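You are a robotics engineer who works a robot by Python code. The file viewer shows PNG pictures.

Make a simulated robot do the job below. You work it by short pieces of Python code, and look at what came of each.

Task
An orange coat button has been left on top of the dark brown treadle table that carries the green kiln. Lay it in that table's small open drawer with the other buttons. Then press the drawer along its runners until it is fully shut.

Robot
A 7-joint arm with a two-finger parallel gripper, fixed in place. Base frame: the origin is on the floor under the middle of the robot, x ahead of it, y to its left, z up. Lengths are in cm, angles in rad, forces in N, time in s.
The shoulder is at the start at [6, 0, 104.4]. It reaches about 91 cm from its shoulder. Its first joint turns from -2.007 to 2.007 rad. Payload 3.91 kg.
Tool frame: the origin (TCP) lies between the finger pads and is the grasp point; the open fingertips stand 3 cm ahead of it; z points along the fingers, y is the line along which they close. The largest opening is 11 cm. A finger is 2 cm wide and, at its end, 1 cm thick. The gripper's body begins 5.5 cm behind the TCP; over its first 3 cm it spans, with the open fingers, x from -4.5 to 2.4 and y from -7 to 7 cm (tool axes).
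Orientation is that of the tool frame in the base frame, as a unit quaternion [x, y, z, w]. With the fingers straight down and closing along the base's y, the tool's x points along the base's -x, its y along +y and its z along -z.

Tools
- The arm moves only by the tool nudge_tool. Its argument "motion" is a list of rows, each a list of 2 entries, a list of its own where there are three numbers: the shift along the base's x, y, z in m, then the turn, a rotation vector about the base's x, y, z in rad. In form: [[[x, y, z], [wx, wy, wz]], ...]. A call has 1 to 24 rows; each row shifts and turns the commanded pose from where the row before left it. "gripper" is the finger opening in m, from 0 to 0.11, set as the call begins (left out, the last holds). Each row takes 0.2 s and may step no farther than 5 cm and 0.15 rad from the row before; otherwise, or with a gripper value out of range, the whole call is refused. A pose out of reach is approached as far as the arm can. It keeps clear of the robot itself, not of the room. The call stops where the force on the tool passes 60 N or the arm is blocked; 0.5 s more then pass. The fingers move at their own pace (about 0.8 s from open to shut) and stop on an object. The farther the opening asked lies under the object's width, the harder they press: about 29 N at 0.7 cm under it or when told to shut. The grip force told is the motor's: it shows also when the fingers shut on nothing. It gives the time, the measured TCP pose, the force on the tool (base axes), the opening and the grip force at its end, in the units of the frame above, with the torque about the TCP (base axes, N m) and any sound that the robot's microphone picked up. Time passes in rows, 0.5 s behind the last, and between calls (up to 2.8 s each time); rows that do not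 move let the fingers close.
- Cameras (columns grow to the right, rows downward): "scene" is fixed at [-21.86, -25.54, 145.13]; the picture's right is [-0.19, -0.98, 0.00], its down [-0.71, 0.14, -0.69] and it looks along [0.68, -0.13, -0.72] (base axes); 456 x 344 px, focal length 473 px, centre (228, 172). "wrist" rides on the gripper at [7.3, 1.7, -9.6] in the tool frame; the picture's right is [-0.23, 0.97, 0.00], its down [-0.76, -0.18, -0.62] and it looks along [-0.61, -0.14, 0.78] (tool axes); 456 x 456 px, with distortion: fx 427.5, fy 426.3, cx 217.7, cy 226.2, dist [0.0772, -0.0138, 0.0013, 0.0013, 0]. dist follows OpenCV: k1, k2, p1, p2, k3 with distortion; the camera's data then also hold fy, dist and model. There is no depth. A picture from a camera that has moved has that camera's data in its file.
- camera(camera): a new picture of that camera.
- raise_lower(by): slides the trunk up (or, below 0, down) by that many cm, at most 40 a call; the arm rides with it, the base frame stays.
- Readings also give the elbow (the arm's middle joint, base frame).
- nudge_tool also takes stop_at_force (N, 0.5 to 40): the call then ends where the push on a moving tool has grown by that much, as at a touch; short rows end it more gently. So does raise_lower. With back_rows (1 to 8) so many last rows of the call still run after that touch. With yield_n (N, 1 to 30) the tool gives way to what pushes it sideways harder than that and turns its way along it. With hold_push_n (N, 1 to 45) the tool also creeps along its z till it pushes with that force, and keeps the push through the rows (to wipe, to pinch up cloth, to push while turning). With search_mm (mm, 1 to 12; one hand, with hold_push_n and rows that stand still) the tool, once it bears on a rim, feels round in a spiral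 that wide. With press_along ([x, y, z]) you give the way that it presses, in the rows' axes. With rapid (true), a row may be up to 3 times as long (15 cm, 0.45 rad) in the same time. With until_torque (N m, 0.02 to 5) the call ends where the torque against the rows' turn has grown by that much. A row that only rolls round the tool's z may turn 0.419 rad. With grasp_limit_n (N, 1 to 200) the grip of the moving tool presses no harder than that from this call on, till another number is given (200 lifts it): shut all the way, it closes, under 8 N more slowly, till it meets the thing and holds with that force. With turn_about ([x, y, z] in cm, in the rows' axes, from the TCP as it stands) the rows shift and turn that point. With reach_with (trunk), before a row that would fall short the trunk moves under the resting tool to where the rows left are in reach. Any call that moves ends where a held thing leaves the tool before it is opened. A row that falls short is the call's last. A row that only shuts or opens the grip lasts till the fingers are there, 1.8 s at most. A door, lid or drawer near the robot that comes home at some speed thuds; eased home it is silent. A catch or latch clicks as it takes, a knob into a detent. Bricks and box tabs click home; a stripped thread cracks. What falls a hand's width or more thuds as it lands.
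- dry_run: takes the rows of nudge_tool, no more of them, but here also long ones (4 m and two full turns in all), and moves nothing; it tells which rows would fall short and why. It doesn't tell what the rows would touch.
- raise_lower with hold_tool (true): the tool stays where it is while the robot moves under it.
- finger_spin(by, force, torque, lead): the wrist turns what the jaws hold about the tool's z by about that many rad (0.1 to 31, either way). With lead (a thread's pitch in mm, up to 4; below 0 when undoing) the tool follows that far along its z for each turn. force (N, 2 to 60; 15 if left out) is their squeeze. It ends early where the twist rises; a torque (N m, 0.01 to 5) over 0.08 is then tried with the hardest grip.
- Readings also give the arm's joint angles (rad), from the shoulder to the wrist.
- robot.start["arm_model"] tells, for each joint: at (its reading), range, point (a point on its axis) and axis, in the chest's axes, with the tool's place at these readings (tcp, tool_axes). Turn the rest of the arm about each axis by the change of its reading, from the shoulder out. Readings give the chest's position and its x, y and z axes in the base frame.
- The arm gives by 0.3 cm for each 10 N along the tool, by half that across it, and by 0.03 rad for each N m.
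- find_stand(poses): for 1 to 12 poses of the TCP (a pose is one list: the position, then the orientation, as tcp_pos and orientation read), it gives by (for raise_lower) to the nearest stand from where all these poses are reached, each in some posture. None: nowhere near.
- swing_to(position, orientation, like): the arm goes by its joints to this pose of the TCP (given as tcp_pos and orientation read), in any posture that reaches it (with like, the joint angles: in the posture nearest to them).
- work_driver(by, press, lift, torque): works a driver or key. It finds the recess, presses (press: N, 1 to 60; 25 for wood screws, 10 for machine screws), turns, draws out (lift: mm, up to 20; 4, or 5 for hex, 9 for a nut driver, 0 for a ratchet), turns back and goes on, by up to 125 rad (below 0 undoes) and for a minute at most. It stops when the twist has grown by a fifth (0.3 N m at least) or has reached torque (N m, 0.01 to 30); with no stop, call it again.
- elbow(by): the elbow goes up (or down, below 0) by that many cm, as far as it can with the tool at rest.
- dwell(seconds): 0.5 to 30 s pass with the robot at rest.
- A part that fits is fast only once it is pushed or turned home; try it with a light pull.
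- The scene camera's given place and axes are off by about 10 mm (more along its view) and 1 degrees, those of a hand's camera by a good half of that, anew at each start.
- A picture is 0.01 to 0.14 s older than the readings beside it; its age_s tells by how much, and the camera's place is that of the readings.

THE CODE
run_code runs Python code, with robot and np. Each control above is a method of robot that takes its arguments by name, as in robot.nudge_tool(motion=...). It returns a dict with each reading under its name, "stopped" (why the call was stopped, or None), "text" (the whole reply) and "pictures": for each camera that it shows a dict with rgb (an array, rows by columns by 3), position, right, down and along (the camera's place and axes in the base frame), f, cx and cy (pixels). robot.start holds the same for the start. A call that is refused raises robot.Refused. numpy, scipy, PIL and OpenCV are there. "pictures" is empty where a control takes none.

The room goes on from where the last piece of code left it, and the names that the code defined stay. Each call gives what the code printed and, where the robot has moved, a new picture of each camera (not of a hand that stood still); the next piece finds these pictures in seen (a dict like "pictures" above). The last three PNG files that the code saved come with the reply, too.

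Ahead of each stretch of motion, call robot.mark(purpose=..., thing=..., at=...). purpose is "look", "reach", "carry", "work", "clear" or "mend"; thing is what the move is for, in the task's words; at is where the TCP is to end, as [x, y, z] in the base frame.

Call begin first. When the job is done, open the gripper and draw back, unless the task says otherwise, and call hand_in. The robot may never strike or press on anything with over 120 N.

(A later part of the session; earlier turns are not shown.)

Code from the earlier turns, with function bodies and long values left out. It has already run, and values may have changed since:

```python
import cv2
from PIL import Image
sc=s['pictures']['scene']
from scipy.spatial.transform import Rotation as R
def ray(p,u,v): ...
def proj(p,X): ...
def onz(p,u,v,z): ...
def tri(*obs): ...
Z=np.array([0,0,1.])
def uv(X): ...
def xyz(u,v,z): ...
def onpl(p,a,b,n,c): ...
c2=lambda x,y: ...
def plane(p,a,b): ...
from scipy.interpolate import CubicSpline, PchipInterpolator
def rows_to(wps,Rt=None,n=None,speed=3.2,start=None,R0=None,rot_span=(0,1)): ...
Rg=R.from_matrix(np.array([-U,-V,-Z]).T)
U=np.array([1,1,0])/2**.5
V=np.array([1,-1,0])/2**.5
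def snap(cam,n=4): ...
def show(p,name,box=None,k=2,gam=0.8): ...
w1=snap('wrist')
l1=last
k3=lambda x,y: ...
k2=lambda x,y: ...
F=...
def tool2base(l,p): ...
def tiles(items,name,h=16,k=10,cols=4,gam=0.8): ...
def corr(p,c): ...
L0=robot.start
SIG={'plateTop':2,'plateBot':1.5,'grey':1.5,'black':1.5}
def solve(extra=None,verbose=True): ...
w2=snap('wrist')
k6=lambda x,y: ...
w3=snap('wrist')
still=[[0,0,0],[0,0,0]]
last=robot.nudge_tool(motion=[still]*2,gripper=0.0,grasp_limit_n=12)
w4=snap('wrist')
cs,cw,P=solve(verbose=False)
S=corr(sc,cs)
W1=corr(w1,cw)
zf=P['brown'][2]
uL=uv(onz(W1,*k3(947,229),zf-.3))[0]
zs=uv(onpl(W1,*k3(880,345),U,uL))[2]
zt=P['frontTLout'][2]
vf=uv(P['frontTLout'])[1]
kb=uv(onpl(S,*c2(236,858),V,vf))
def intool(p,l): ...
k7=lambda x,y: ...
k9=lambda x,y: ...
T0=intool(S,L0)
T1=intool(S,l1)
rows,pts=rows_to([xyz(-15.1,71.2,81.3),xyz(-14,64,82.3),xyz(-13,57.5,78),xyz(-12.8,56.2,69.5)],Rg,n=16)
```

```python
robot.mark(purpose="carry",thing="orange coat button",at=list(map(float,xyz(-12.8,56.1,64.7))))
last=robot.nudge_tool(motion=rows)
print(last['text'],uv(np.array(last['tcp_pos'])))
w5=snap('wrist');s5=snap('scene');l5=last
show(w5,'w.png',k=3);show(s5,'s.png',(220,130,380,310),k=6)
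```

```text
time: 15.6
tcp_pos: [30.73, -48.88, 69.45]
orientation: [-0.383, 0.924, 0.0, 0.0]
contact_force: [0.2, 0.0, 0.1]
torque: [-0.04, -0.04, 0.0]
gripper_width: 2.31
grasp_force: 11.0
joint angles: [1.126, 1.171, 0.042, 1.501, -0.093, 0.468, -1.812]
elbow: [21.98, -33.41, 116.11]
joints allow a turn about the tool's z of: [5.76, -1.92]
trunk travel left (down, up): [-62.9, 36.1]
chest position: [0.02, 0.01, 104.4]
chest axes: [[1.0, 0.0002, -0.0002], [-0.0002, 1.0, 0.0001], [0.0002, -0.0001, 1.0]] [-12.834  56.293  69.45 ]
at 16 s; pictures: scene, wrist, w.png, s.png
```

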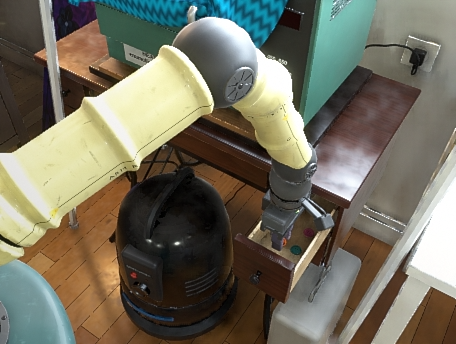

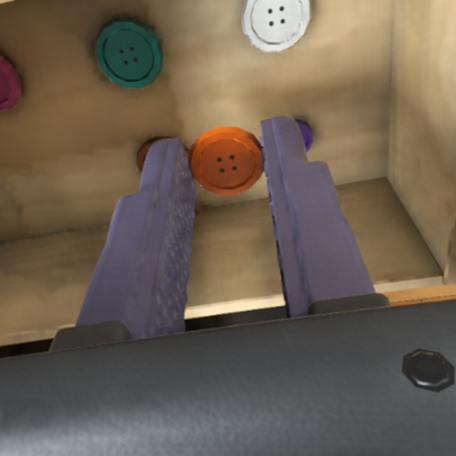

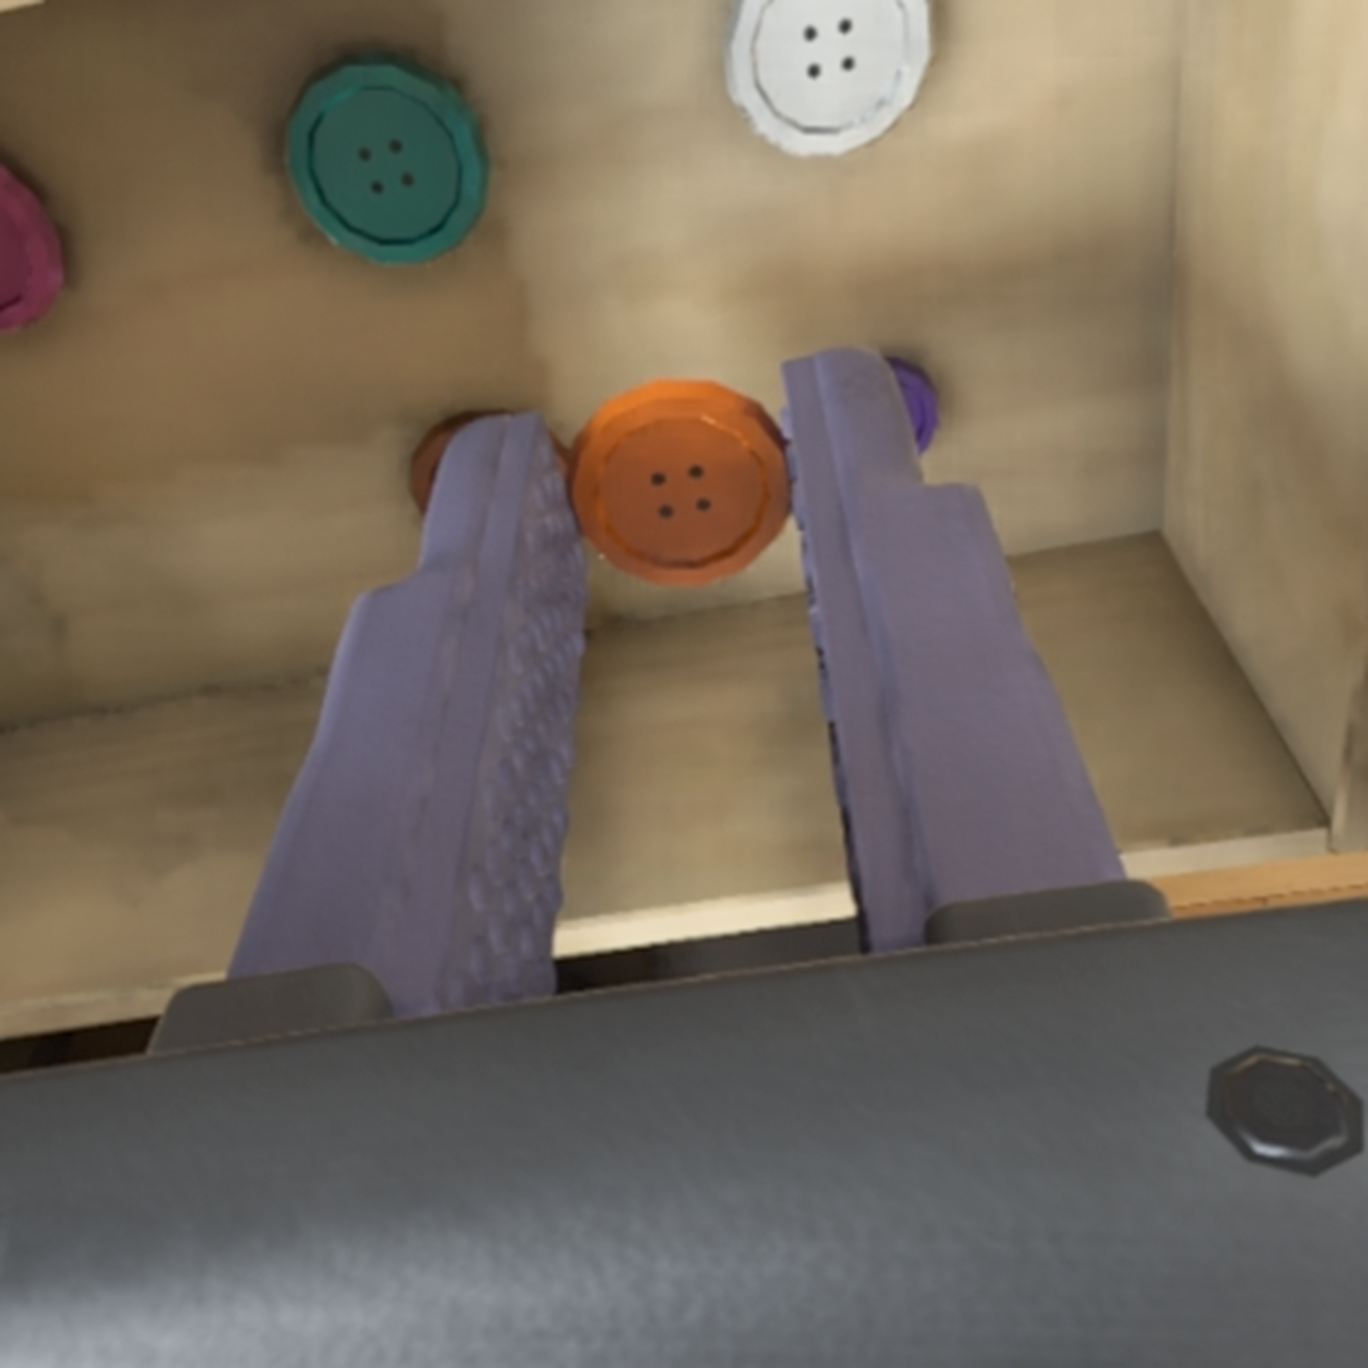

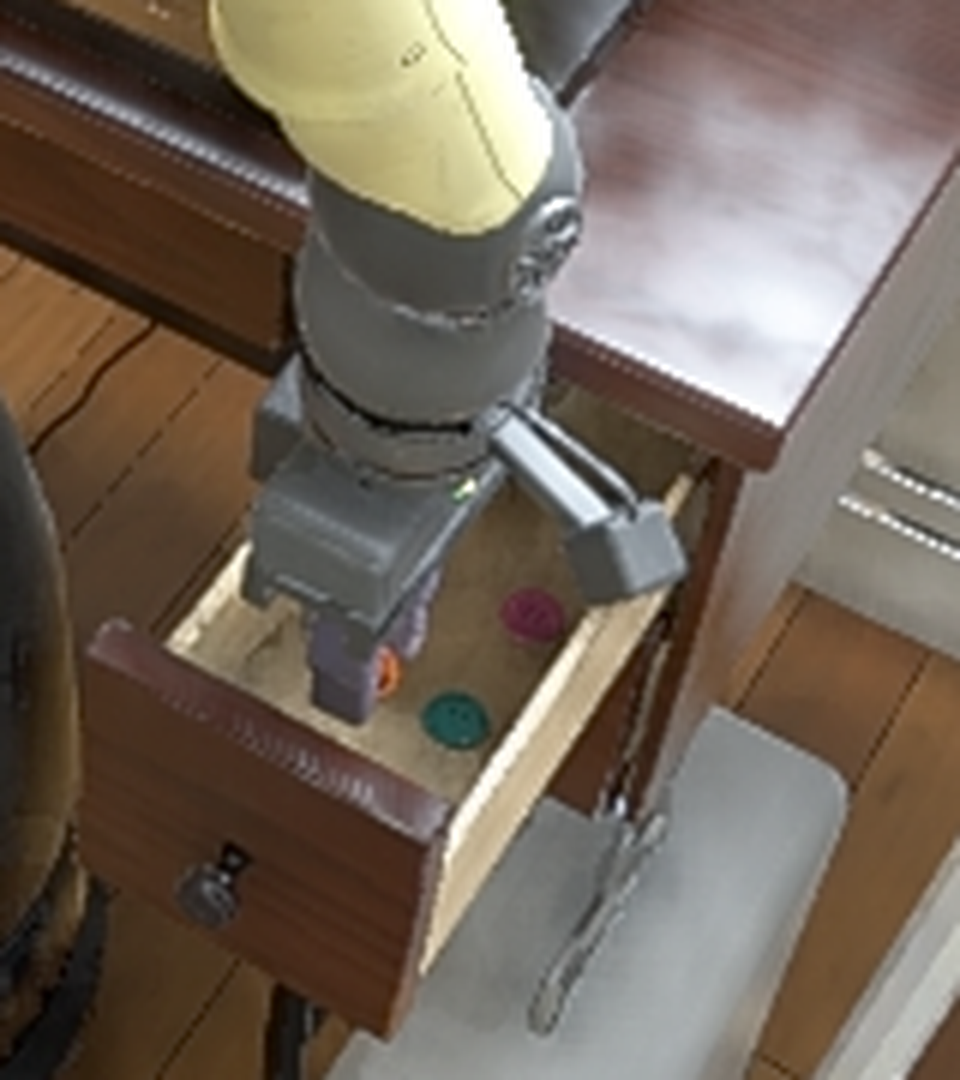

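```python
F['teal'].append((w5,*k3(386,167)))
F['corner']=[(w1,*k3(947,229)),(w5,*k3(1161,531))]
F['cornerTop']=[(w1,*k3(999,322)),(w5,*k3(1329,826))];SIG['cornerTop']=2
cs,cw,P=solve(verbose=False)
S=corr(sc,cs);W1=corr(w1,cw);W5=corr(w5,cw)
for n in P: print(n,uv(P[n]))
def ortho(p,z,u0=-19,u1=-6,v0=48,v1=68,k=45):
    uu,vv=np.meshgrid(np.arange(u1,u0,-1/k),np.arange(v1,v0,-1/k))
    X=uu[...,None]*U+vv[...,None]*V+z*Z-p['position']
    c=np.stack([X@p['right'],X@p['down'],X@p['along']],-1)
    x=c[...,0]/c[...,2];y=c[...,1]/c[...,2];r2=x*x+y*y;k1,k2_,p1,p2,_=p['dist']
    f=1+k1*r2+k2_*r2*r2
    mx=(x*f+2*p1*x*y+p2*(r2+2*x*x))*p['f']+p['cx'];my=(y*f+p1*(r2+2*y*y)+2*p2*x*y)*p['fy']+p['cy']
    return cv2.remap(p['rgb'],mx.astype('f4'),my.astype('f4'),cv2.INTER_CUBIC),(lambda u,v:(int((u1-u)*k),int((v1-v)*k)))
zf=P['teal'][2];tu,tv=-12.8,56.2;out=[]
for p in (W1,W5):
    im,m=ortho(p,zf-.1)
    for sgn in (1,-1): cv2.rectangle(im,m(tu-1,tv+sgn*1.16),m(tu+1,tv+sgn*2.6),(255,0,0),1)
    cv2.circle(im,m(tu+.18,tv),56,(255,128,0),2);out.append(im)
Image.fromarray(np.hstack(out)).save('o.png')
```

```text
brown [-10.61   59.402  61.844]
pink [-15.427  65.079  61.839]
teal [-15.239  59.436  61.838]
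grey [-15.465  70.694  61.844]
black [-10.616  70.856  61.844]
frontTLout [-6.959 47.591 72.857]
frontTLin [-6.877 49.215 72.849]
plateTop [-9.36  68.109 78.091]
plateBot [-9.388 68.035 76.349]
midknob [23.409 65.689 69.636]
upknob [59.306 65.293 67.087]
lowknob [59.356 65.249 54.605]
foot [73.687 62.98   1.109]
btn [-15.013  71.949  76.268]
corner [-7.653 49.959 61.554]
cornerTop [-7.52  49.881 67.664]
at 16 s; pictures: o.png
```

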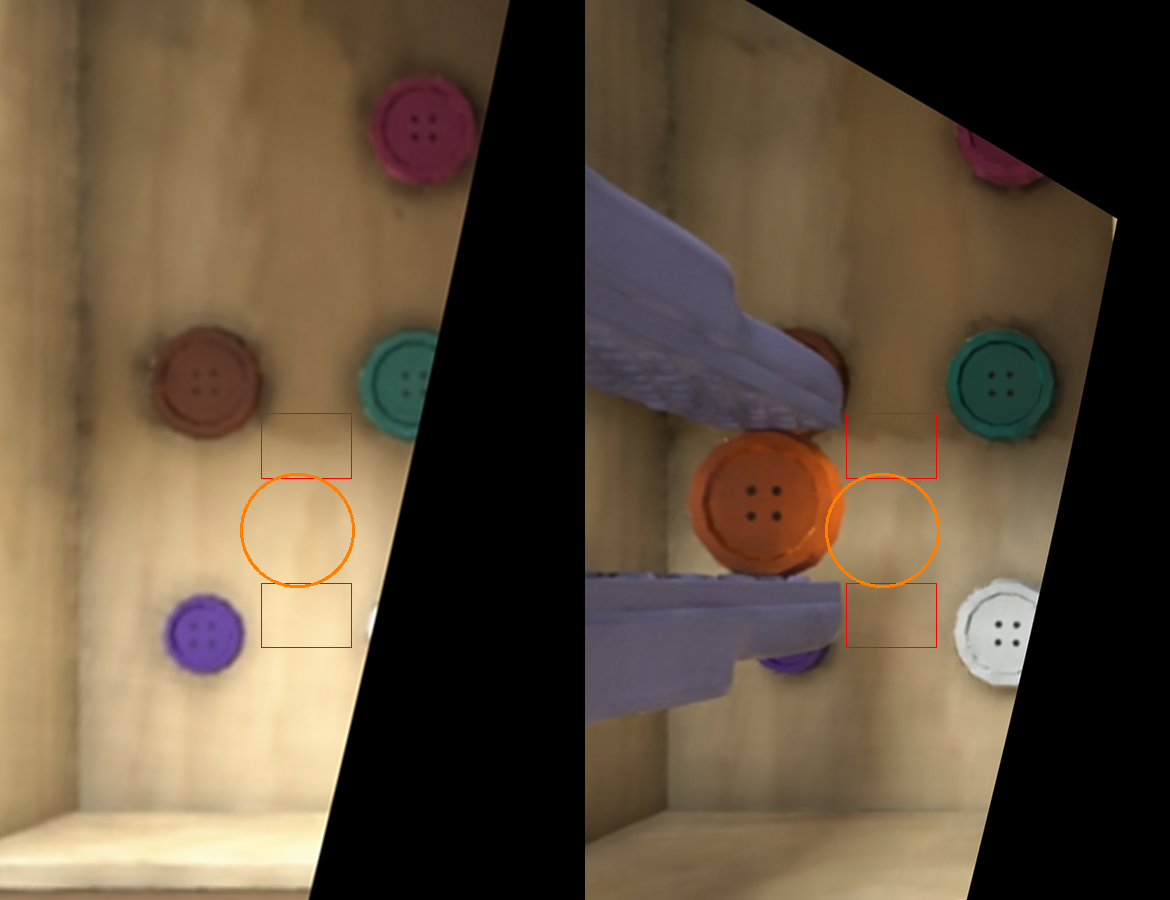

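```python
robot.mark(purpose="carry",thing="orange coat button",at=list(map(float,xyz(-12.87,56.15,64.55))))
rows,pts=rows_to([xyz(-12.87,56.2,65.05)],Rg,n=8)
rows+=[[[0,0,-0.001],[0,0,0]]]*9
last=robot.nudge_tool(motion=rows,stop_at_force=2.0)
print(last['text'],uv(np.array(last['tcp_pos'])))
w6=snap('wrist');l6=last
show(w6,'w.png',k=2)
```

```text
time: 19.4
tcp_pos: [30.6, -48.81, 64.68]
orientation: [-0.383, 0.924, 0.0, 0.0]
contact_force: [-0.2, 0.6, 0.1]
torque: [-0.01, -0.02, -0.04]
gripper_width: 2.31
grasp_force: 10.4
joint angles: [1.127, 1.278, 0.04, 1.436, -0.103, 0.428, -1.806]
elbow: [22.62, -34.58, 112.04]
joints allow a turn about the tool's z of: [5.76, -1.92]
trunk travel left (down, up): [-62.9, 36.1]
chest position: [0.03, 0.02, 104.4]
chest axes: [[1.0, -0.0003, -0.0001], [0.0003, 1.0, 0.0], [0.0001, 0.0, 1.0]]
stopped in row 15: the force on the tool changed by as much as was asked; the commanded pose now lies on the row's line, as far along as the tool got [-12.876  56.151  64.68 ]
at 19 s; pictures: scene, wrist, w.png
```

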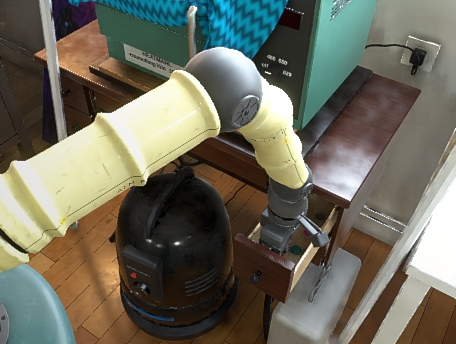

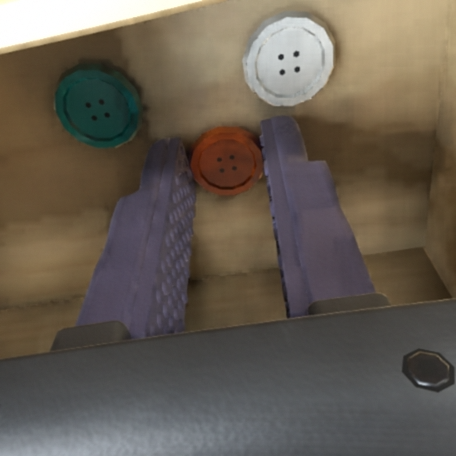

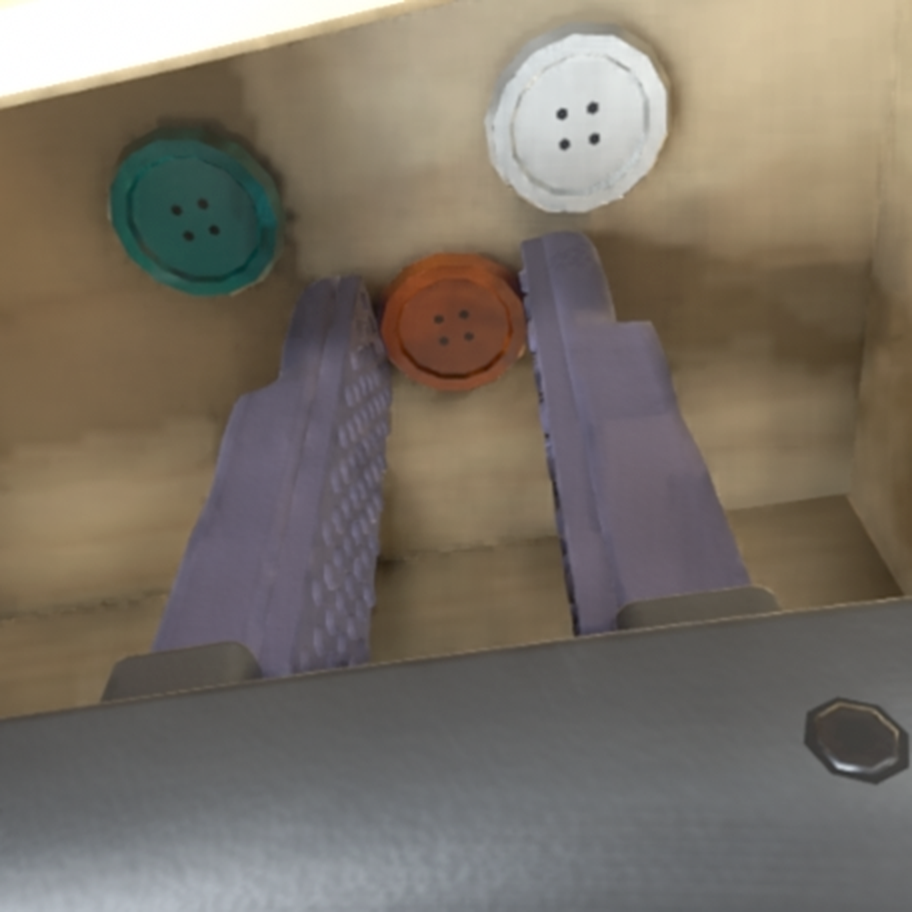

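```python
robot.mark(purpose="clear",thing="orange coat button",at=list(map(float,xyz(-12.9,55.5,76))))
rows,pts=rows_to([xyz(-12.88,56.15,70),xyz(-12.9,55.5,76)],Rg,n=7)
last=robot.nudge_tool(motion=[still]*3+rows,gripper=0.032)
print(last['text'],uv(np.array(last['tcp_pos'])))
w7=snap('wrist');s7=snap('scene');l7=last
show(w7,'w.png',k=2);show(s7,'s.png',(220,130,380,310),k=6)
```

```text
time: 22.1
tcp_pos: [30.22, -48.38, 75.93]
orientation: [-0.383, 0.924, 0.0, 0.0]
contact_force: [0.2, -0.9, -0.9]
torque: [0.02, -0.01, 0.02]
gripper_width: 3.21
grasp_force: 0.1
joint angles: [1.147, 1.019, 0.063, 1.597, -0.112, 0.527, -1.801]
elbow: [20.72, -31.76, 121.47]
joints allow a turn about the tool's z of: [5.76, -1.92]
trunk travel left (down, up): [-62.9, 36.1]
chest position: [0.04, -0.0, 104.4]
chest axes: [[1.0, 0.0002, -0.0002], [-0.0002, 1.0, 0.0002], [0.0002, -0.0002, 1.0]] [-12.841  55.579  75.93 ]
at 22 s; pictures: scene, wrist, w.png, s.png
```

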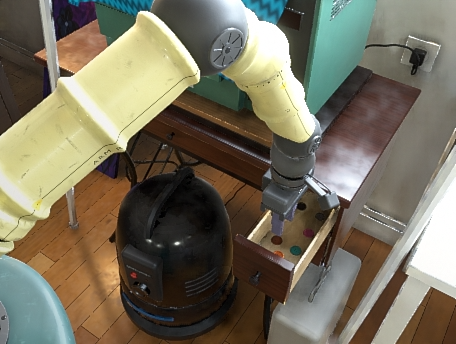

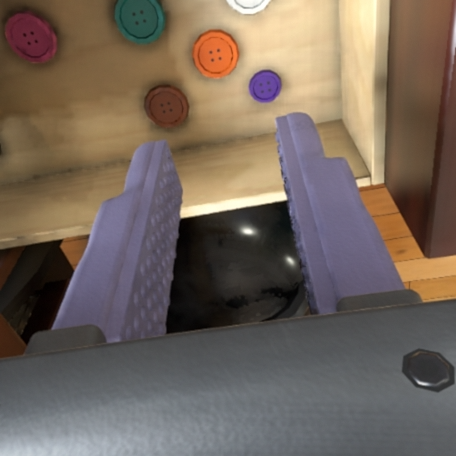

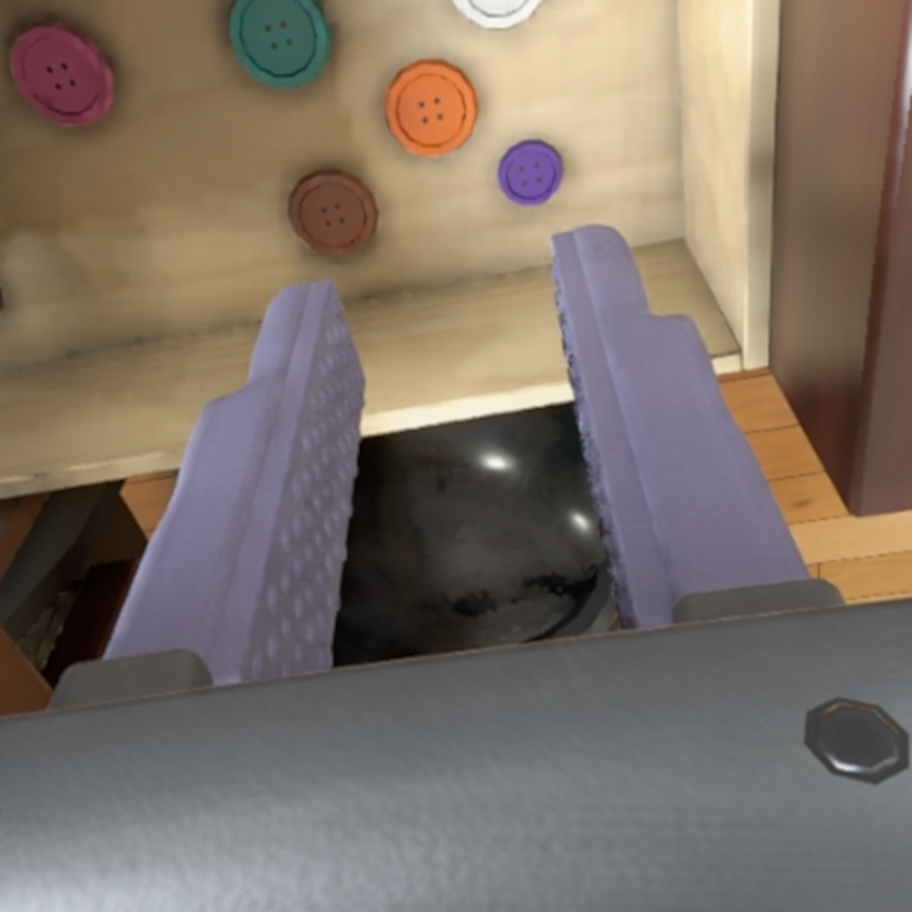

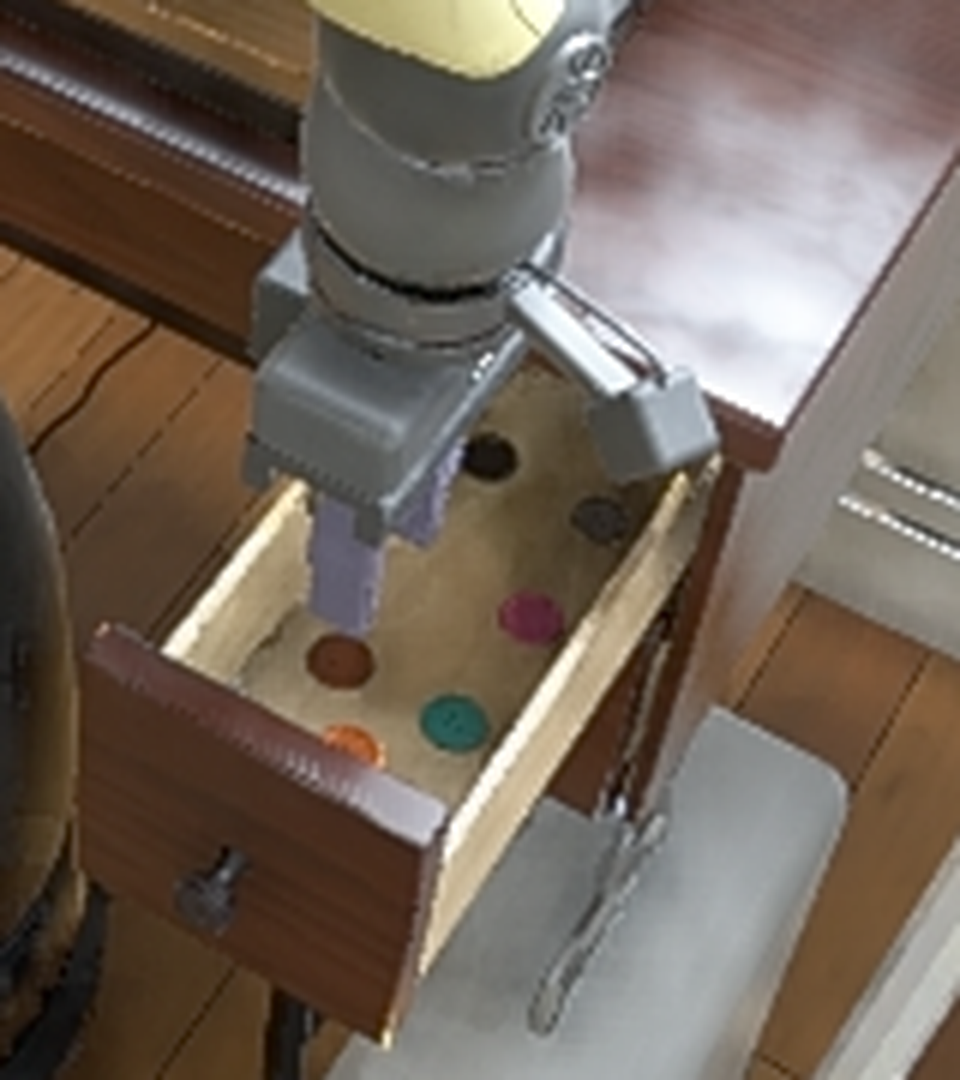

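```python
AM=robot.start['arm_model']
def fk(q):
    Rm=R.identity();t=np.array([0,0,104.4]);ax=[];pt=[]
    for i in range(7):
        a=np.array(AM['axis'][i]);p=np.array(AM['point'][i])
        ax.append(Rm.apply(a));pt.append(Rm.apply(p)+t)
        r=R.from_rotvec(a/np.linalg.norm(a)*(q[i]-AM['at'][i]))
        t=t+Rm.apply(p-r.apply(p));Rm=Rm*r
    return Rm.apply(AM['tcp'])+t,Rm*R.from_matrix(np.array(AM['tool_axes']).T),np.array(ax),np.array(pt)
def sim(poses,q):
    q=np.array(q,float);out=[]
    for p,r in poses:
        for it in range(60):
            t,Rm,ax,pt=fk(q)
            J=np.vstack([np.cross(ax,t-pt).T/30,ax.T]);e=np.r_[(p-t)/30,(r*Rm.inv()).as_rotvec()]
            q+=0.2*J.T@np.linalg.solve(J@J.T+1e-4*np.eye(6),e)
        out.append(q.copy())
    return np.array(out)
def tilt(th,lat=0): return R.from_rotvec(-np.radians(th)*U-np.radians(lat)*V)*Rg
def tip_path(W,n):
    W=np.array(W,float)  # u,v,z of fingertip, tilt, lateral tilt
    t=np.r_[0,np.cumsum(np.linalg.norm(np.diff(W*[1,1,1,.3,.3],axis=0),axis=1))]
    k=np.linspace(0,1,n+1)[1:];e=0.3*k+0.7*(3*k**2-2*k**3)
    Q=PchipInterpolator(t/t[-1],W)(e)
    return [(xyz(*q[:3])-tilt(*q[3:]).apply([0,0,3]),tilt(*q[3:])) for q in Q],Q
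def pose_rows(poses):
    p0=np.array(last['tcp_pos']);r0=R.from_quat(last['orientation']);rows=[]
    for p,r in poses:
        rows.append([list(map(float,(p-p0)/100)),list(map(float,(r*r0.inv()).as_rotvec()))]);p0,r0=p,r
    return rows
print(uv(tilt(20,8).apply([0,0,1])))
for lat in (0,1):
    poses,Q=tip_path([[-12.84,55.58,72.93,0,0],[-12.9,53,75.8,10,3.5*lat],[-12.9,47.5,76.3,24,8*lat],[-12.9,43.8,73.5,39,5*lat],[-12.9,44.8,69.8,50,0]],14)
    push=[(poses[-1][0]+V*d,poses[-1][1]) for d in np.arange(3,25,3)]
    J=sim(poses+push,last['joint angles'])
    print(lat);print(np.c_[J,[uv(fk(q)[3][3]) for q in J]])
    r=robot.dry_run(motion=pose_rows(poses+push));print(r['text'],[k for k in r])
print(Q)
```

```text
[-0.136  0.341 -0.93 ]
0
[[  1.159   0.999   0.072   1.631  -0.111   0.49   -1.809  -8.203  36.632
  122.281]
 [  1.178   0.961   0.083   1.699  -0.11    0.422  -1.819  -8.493  35.741
  123.619]
 [  1.206   0.916   0.1     1.785  -0.11    0.33   -1.834  -8.949  34.591
  125.107]
 [  1.244   0.88    0.122   1.882  -0.112   0.211  -1.852  -9.669  33.408
  126.304]
 [  1.294   0.851   0.15    1.993  -0.122   0.068  -1.873 -10.72   32.152
  127.23 ]
 [  1.358   0.831   0.183   2.109  -0.144  -0.09   -1.894 -12.095  30.821
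  127.869]
 [  1.426   0.828   0.213   2.216  -0.179  -0.256  -1.912 -13.71   29.638
  128.002]
 [  1.491   0.854   0.231   2.311  -0.228  -0.444  -1.933 -15.668  28.912
  127.188]
 [  1.548   0.917   0.23    2.383  -0.284  -0.643  -1.965 -17.989  28.736
  125.14 ]
 [  1.589   0.995   0.224   2.415  -0.337  -0.808  -1.999 -20.097  28.821
  122.504]
 [  1.617   1.069   0.221   2.415  -0.381  -0.928  -2.026 -21.692  28.979
  119.884]
 [  1.636   1.138   0.219   2.399  -0.42   -1.018  -2.049 -22.91   29.106
  117.387]
 [  1.648   1.192   0.218   2.377  -0.449  -1.077  -2.064 -23.69   29.207
  115.384]
 [  1.653   1.226   0.219   2.358  -0.467  -1.109  -2.072 -24.094  29.281
  114.106]
 [  1.615   1.213   0.248   2.29   -0.424  -1.041  -2.041 -22.923  30.347
  114.628]
 [  1.578   1.205   0.273   2.215  -0.387  -0.971  -2.015 -21.824  31.322
  114.945]
 [  1.543   1.202   0.293   2.136  -0.356  -0.9    -1.992 -20.791  32.235
  115.059]
 [  1.51    1.205   0.31    2.051  -0.329  -0.828  -1.973 -19.813  33.111
  114.973]
 [  1.478   1.213   0.323   1.96   -0.307  -0.754  -1.956 -18.877  33.964
  114.689]
 [  1.446   1.226   0.334   1.864  -0.288  -0.679  -1.941 -17.97   34.805
  114.208]
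 [  1.415   1.245   0.343   1.761  -0.273  -0.603  -1.928 -17.078  35.64
  113.522]
 [  1.384   1.269   0.351   1.65   -0.261  -0.523  -1.916 -16.187  36.47
  112.62 ]]
every row is in reach ['stopped', 'text', 'every row is in reach', 'pictures']
1
[[  1.149   0.998   0.062   1.634  -0.114   0.485  -1.801  -7.894  36.723
  122.327]
 [  1.15    0.957   0.056   1.707  -0.118   0.409  -1.798  -7.66   35.996
  123.733]
 [  1.15    0.91    0.046   1.798  -0.123   0.306  -1.794  -7.358  35.103
  125.3  ]
 [  1.147   0.871   0.031   1.902  -0.13    0.172  -1.79   -7.04   34.318
  126.581]
 [  1.134   0.839  -0.001   2.022  -0.134   0.007  -1.786  -6.504  33.752
  127.586]
 [  1.122   0.818  -0.034   2.147  -0.132  -0.179  -1.792  -6.095  33.361
  128.258]
 [  1.142   0.813  -0.041   2.26   -0.143  -0.371  -1.804  -6.664  33.042
  128.392]
 [  1.202   0.841  -0.023   2.354  -0.188  -0.576  -1.813  -8.594  32.953
  127.529]
 [  1.274   0.908  -0.009   2.422  -0.255  -0.788  -1.827 -11.274  33.295
  125.356]
 [  1.334   0.988  -0.001   2.445  -0.32   -0.955  -1.844 -13.763  33.662
  122.682]
 [  1.38    1.06    0.007   2.436  -0.38   -1.068  -1.855 -15.751  33.842
  120.149]
 [  1.417   1.124   0.014   2.412  -0.437  -1.145  -1.862 -17.384  33.839
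  117.825]
 [  1.443   1.173   0.019   2.382  -0.483  -1.191  -1.862 -18.505  33.766
  116.008]
 [  1.458   1.204   0.023   2.358  -0.511  -1.213  -1.86  -19.128  33.706
  114.866]
 [  1.424   1.186   0.05    2.29   -0.475  -1.135  -1.823 -17.913  34.392
  115.531]
 [  1.393   1.175   0.072   2.215  -0.446  -1.057  -1.789 -16.825  35.007
  115.952]
 [  1.364   1.17    0.092   2.136  -0.423  -0.978  -1.759 -15.854  35.58
  116.137]
 [  1.338   1.171   0.109   2.051  -0.405  -0.899  -1.732 -14.99   36.133
  116.094]
 [  1.315   1.179   0.124   1.96   -0.392  -0.819  -1.706 -14.222  36.678
  115.828]
 [  1.293   1.192   0.138   1.864  -0.385  -0.739  -1.682 -13.539  37.222
  115.342]
 [  1.273   1.211   0.152   1.761  -0.382  -0.657  -1.659 -12.933  37.766
  114.63 ]
 [  1.256   1.236   0.167   1.65   -0.386  -0.572  -1.637 -12.402  38.305
  113.679]]
every row is in reach ['stopped', 'text', 'every row is in reach', 'pictures']
[[-12.853  55.259  73.52    1.515   0.546]
 [-12.873  54.698  74.405   3.907   1.398]
 [-12.892  53.876  75.333   7.024   2.486]
 [-12.9    52.772  75.846  10.711   3.75 ]
 [-12.9    51.215  76.075  14.74    5.429]
 [-12.9    49.346  76.236  19.05    7.141]
 [-12.9    47.588  76.3    23.717   7.997]
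 [-12.9    45.922  75.841  28.848   7.533]
 [-12.9    44.431  74.733  34.082   6.37 ]
 [-12.9    43.801  73.545  38.818   5.052]
 [-12.9    43.854  72.436  42.8     3.661]
 [-12.9    44.083  71.336  46.055   2.162]
 [-12.9    44.452  70.412  48.487   0.866]
 [-12.9    44.8    69.8    50.     -0.   ]]
at 22 s; pictures: scene, wrist
```

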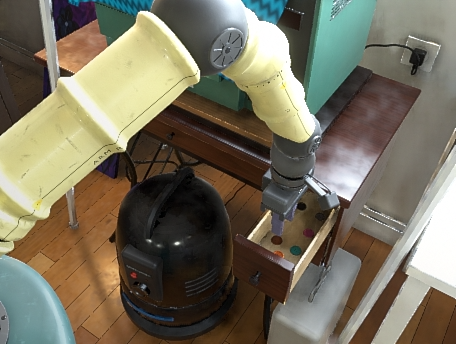

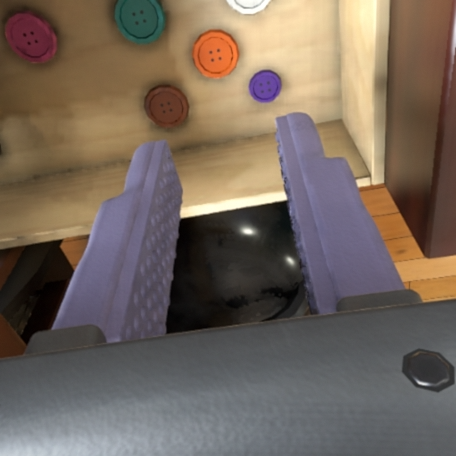

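```python
robot.mark(purpose="reach",thing="small open drawer",at=list(map(float,poses[-1][0])))
last=robot.nudge_tool(motion=pose_rows(poses),gripper=0.0)
print(last['text'],uv(np.array(last['tcp_pos'])),'tip',uv(tool2base(last,[0,0,3])))
w8=snap('wrist');s8=snap('scene');l8=last
show(w8,'w.png',k=2);show(s8,'s.png',(180,130,380,344),k=5)
```

```text
time: 26.0
tcp_pos: [20.82, -39.13, 71.94]
orientation: [-0.344, 0.838, -0.392, 0.159]
contact_force: [0.2, -0.4, 0.7]
torque: [0.0, 0.0, -0.01]
gripper_width: 0.06
grasp_force: 0.0
joint angles: [1.454, 1.197, 0.019, 2.367, -0.503, -1.22, -1.859]
elbow: [10.25, -37.47, 115.04]
joints allow a turn about the tool's z of: [5.411, -2.618]
trunk travel left (down, up): [-62.9, 36.1]
chest position: [-0.0, 0.01, 104.43]
chest axes: [[1.0, 0.0008, -0.0001], [-0.0008, 1.0, 0.0001], [0.0001, -0.0001, 1.0]] [-12.947  42.391  71.94 ] tip [-12.971  44.691  70.014]
at 26 s; pictures: scene, wrist, w.png, s.png
```

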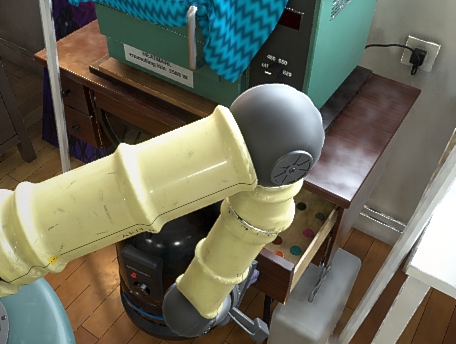

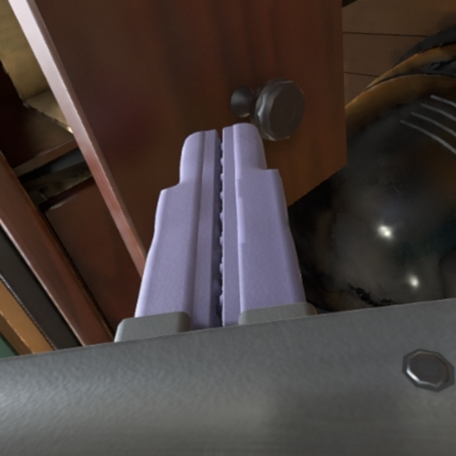

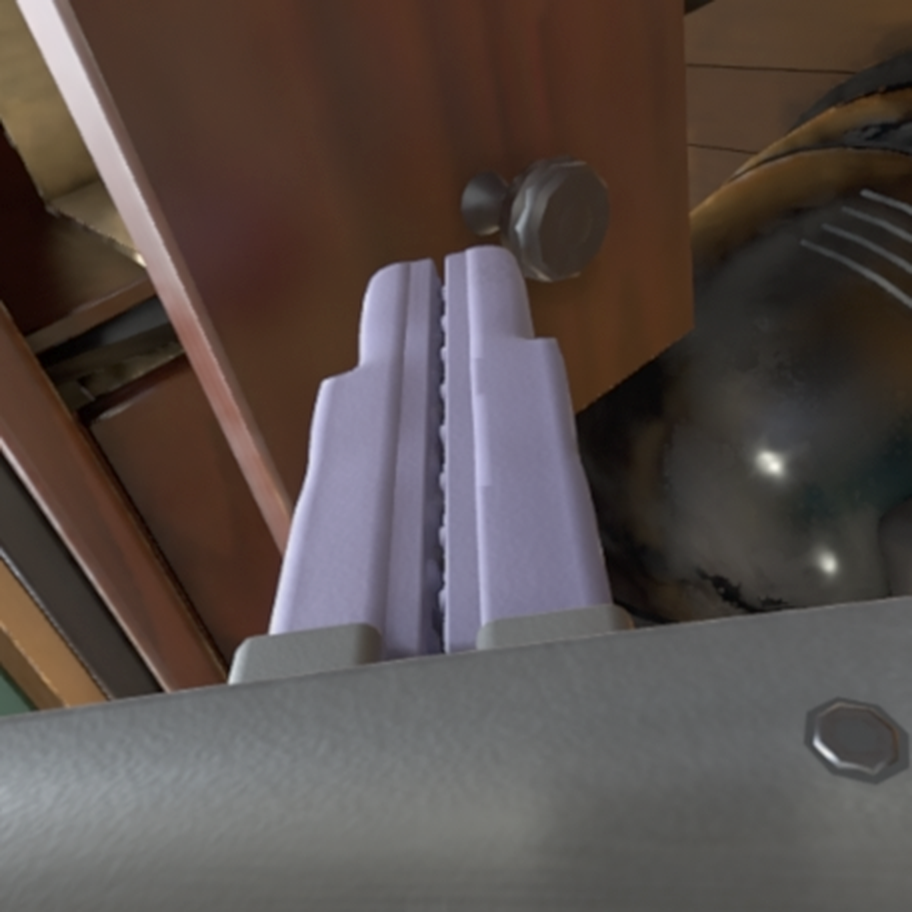

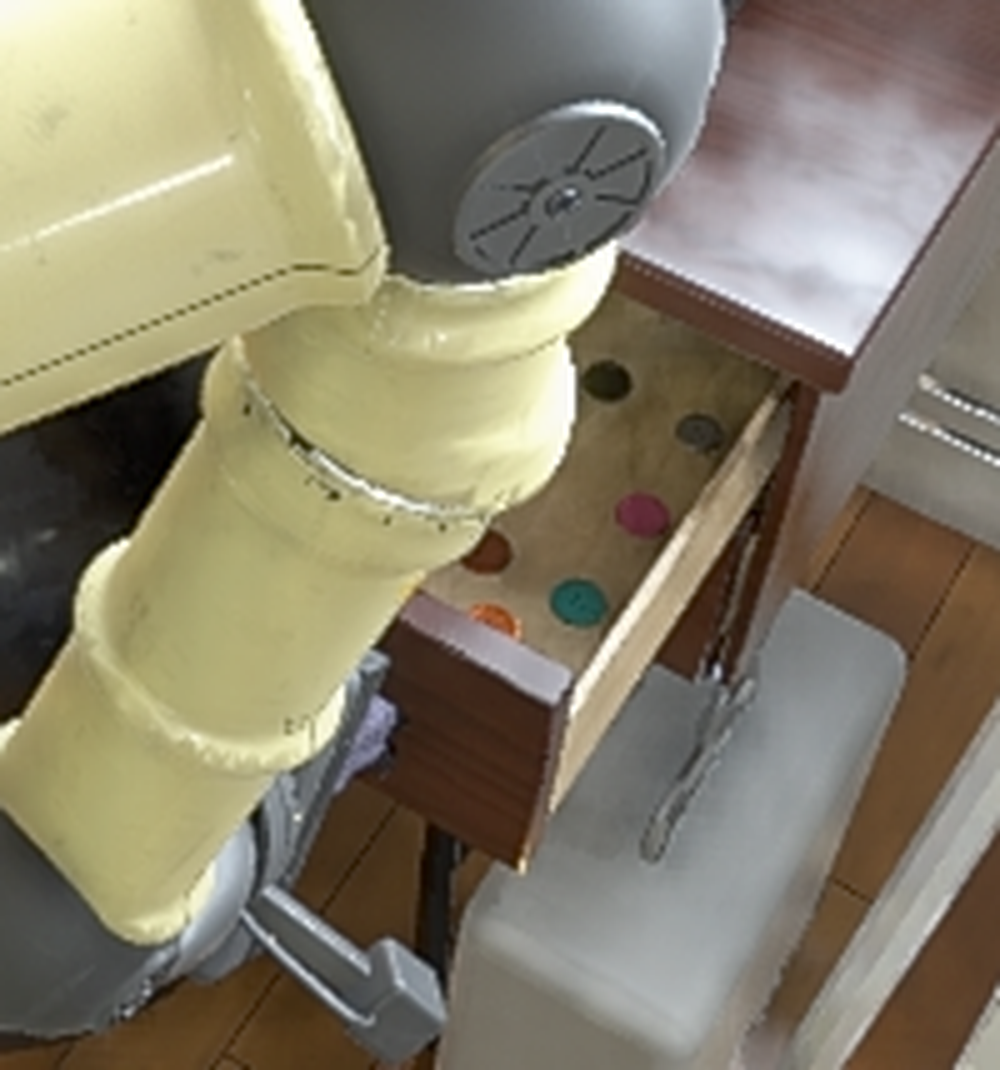

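```python
W8=corr(w8,cw)
print('knob base',uv(onpl(W8,*k2(484,203),V,47.45)),'head top',uv(onpl(W8,*k2(507,222),U,-12.95)),'head face',uv(onpl(W8,*k2(572,220),U,-12.95)))
print('front BL',uv(onpl(W8,*k2(694,326),V,47.45)))
print('lower drawer BR',uv(onz(S,*c2(598,818),48.4)),uv(onz(S,*c2(552,795),48.4)))
print(uv(tri((W8,*k2(80,410)),(S,*c2(296,256)))[0]))
for z in (73.6,74): print('table lower edge',uv(onpl(W8,*k2(150,570),V,65.7)))
rows=[[list(V*0.015-Z*0.003),[0,0,0]]]+[[list(V*0.027),[0,0,0]]]*7+[[list(V*0.003),[0,0,0]]]*2+[[list(V*0.002),[0,0,0]]]*14
print(robot.dry_run(motion=rows)['text'])
```

```text
knob base [-12.99   47.45   66.757] head top [-12.95   46.423  67.111] head face [-12.95   45.307  66.565]
front BL [-6.97  47.45  60.769]
lower drawer BR [-19.229  67.474  48.4  ] [-17.212  67.403  48.4  ]
[-3.879 66.241 72.927]
table lower edge [ 3.563 65.7   73.842]
table lower edge [ 3.563 65.7   73.842]
every row is in reach
at 26 s; pictures: scene, wrist
```

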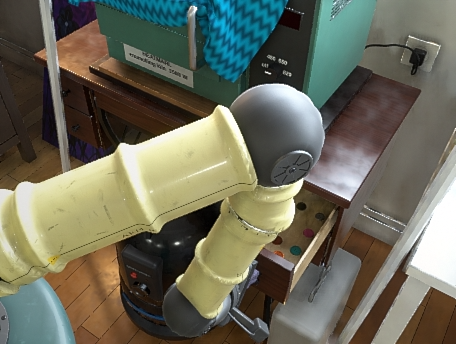

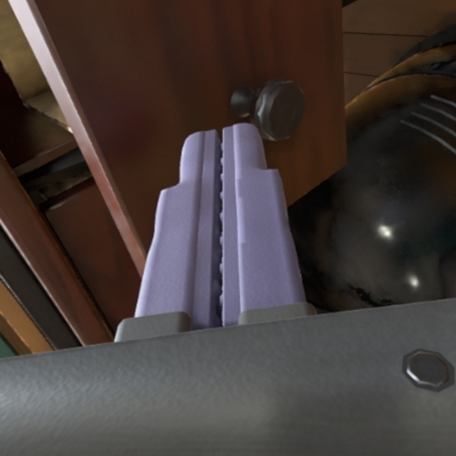

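```python
robot.mark(purpose="work",thing="small open drawer",at=list(map(float,xyz(-12.95,64.6,71.6))))
rows=[[[float(x) for x in a],b] for a,b in rows]
last=robot.nudge_tool(motion=rows,stop_at_force=15)
print(last['text'],uv(np.array(last['tcp_pos'])),'tip',uv(tool2base(last,[0,-1,3])))
w9=snap('wrist');s9=snap('scene');l9=last
show(w9,'w.png',k=2,gam=.6);show(s9,'s.png',(200,110,400,310),k=5)
```

```text
time: 37.4
tcp_pos: [36.54, -54.85, 71.51]
orientation: [-0.348, 0.838, -0.388, 0.159]
contact_force: [-4.7, 2.8, 1.7]
torque: [0.0, 0.01, -0.01]
gripper_width: 0.03
grasp_force: 0.1
joint angles: [1.258, 1.222, 0.147, 1.716, -0.386, -0.62, -1.641]
elbow: [18.09, -35.39, 114.27]
joints allow a turn about the tool's z of: [4.014, -2.967]
trunk travel left (down, up): [-62.9, 36.1]
chest position: [0.12, -0.05, 104.45]
chest axes: [[1.0, 0.0, 0.0003], [0.0, 1.0, -0.0003], [-0.0003, 0.0003, 1.0]]
heard: thud
stopped in row 22: the force on the tool changed by as much as was asked; the commanded pose now lies on the row's line, as far along as the tool got [-12.947  64.622  71.51 ] tip [-12.951  67.555  70.327]
at 37 s; pictures: scene, wrist, w.png, s.png
```

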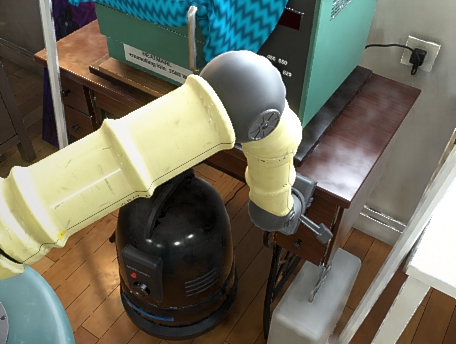

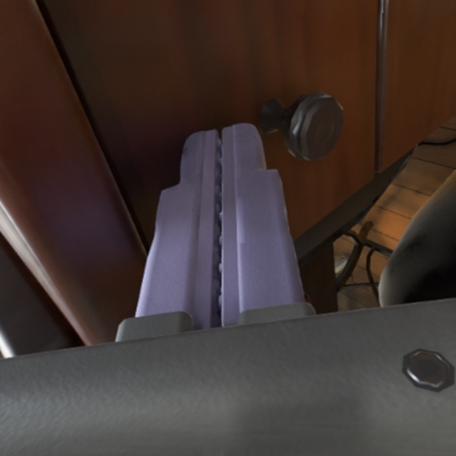

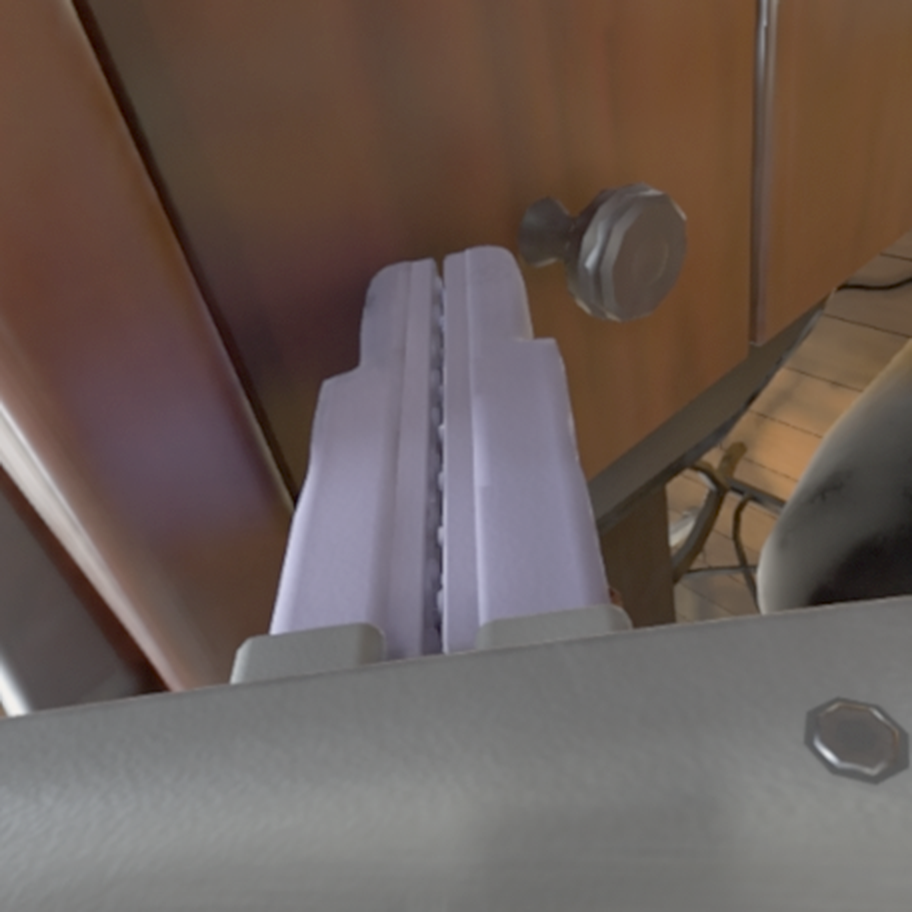

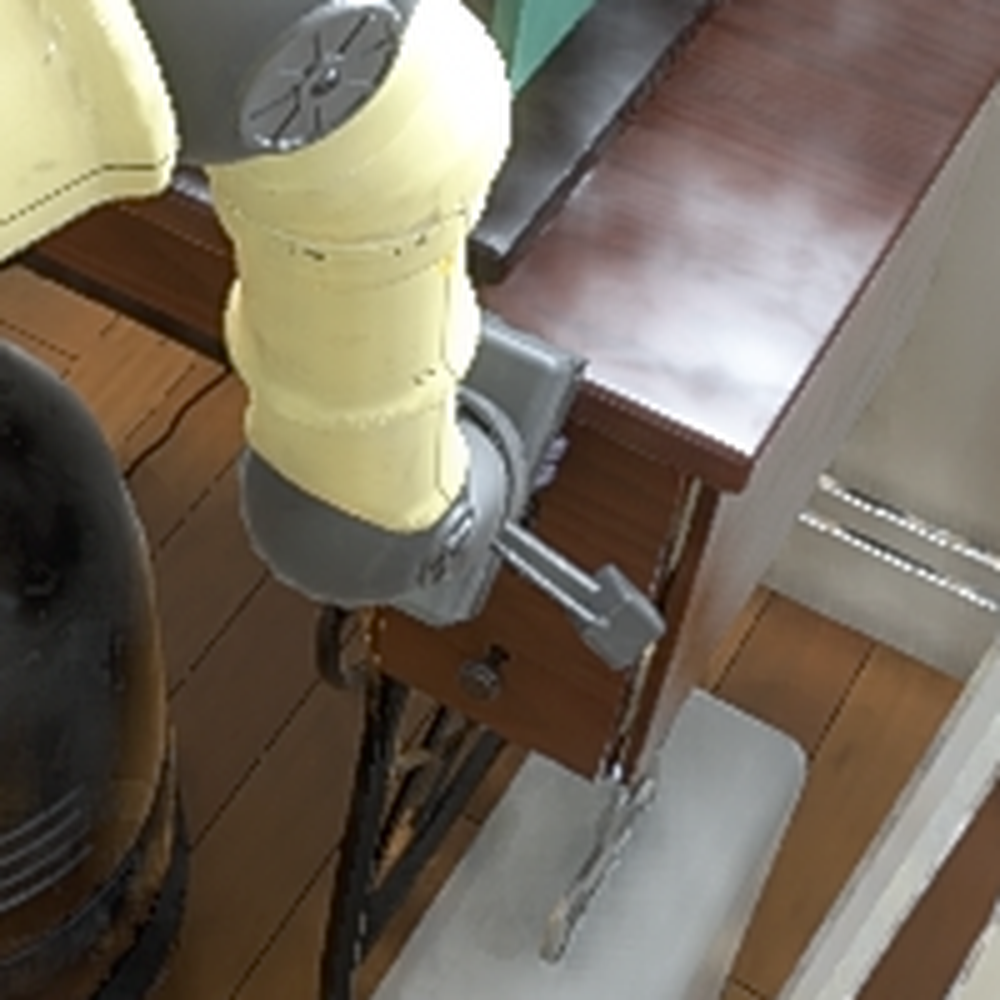

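```python
W9=corr(w9,cw)
print('upper front corner',uv(onz(W9,*k2(748,356),60.77)),'lower front edge',uv(onpl(W9,*k2(905,237),U,-6.97)),uv(onpl(W9,*k2(600,473),U,-6.97)))
robot.mark(purpose="clear",thing="small open drawer",at=list(map(float,xyz(-11,50,82))))
rows,_=rows_to([xyz(-12.95,57,74.8)],n=4)
last=robot.nudge_tool(motion=rows)
rows,_=rows_to([xyz(-11,50,82)],n=5)
last=robot.nudge_tool(motion=rows,gripper=0.11)
print(last['text'],uv(np.array(last['tcp_pos'])))
w10=snap('wrist');s10=snap('scene')
show(w10,'w.png',k=2,gam=.6);show(s10,'s.png',k=3,gam=.7)
```

```text
upper front corner [-6.863 67.788 60.77 ] lower front edge [-6.97  67.652 54.145] [-6.97  67.643 66.277]
time: 40.2
tcp_pos: [27.74, -43.03, 82.16]
orientation: [-0.346, 0.837, -0.393, 0.159]
contact_force: [-0.4, 0.0, -0.3]
torque: [-0.01, 0.01, -0.01]
gripper_width: 11.01
grasp_force: 0.1
joint angles: [1.333, 0.874, 0.098, 2.346, -0.394, -0.913, -1.705]
elbow: [13.98, -31.41, 126.41]
joints allow a turn about the tool's z of: [5.585, -2.967]
trunk travel left (down, up): [-62.9, 36.1]
chest position: [0.05, 0.09, 104.46]
chest axes: [[1.0, 0.0001, -0.0001], [-0.0001, 1.0, -0.0002], [0.0001, 0.0002, 1.0]] [-10.812  50.042  82.16 ]
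at 40 s; pictures: scene, wrist, w.png, s.png
```

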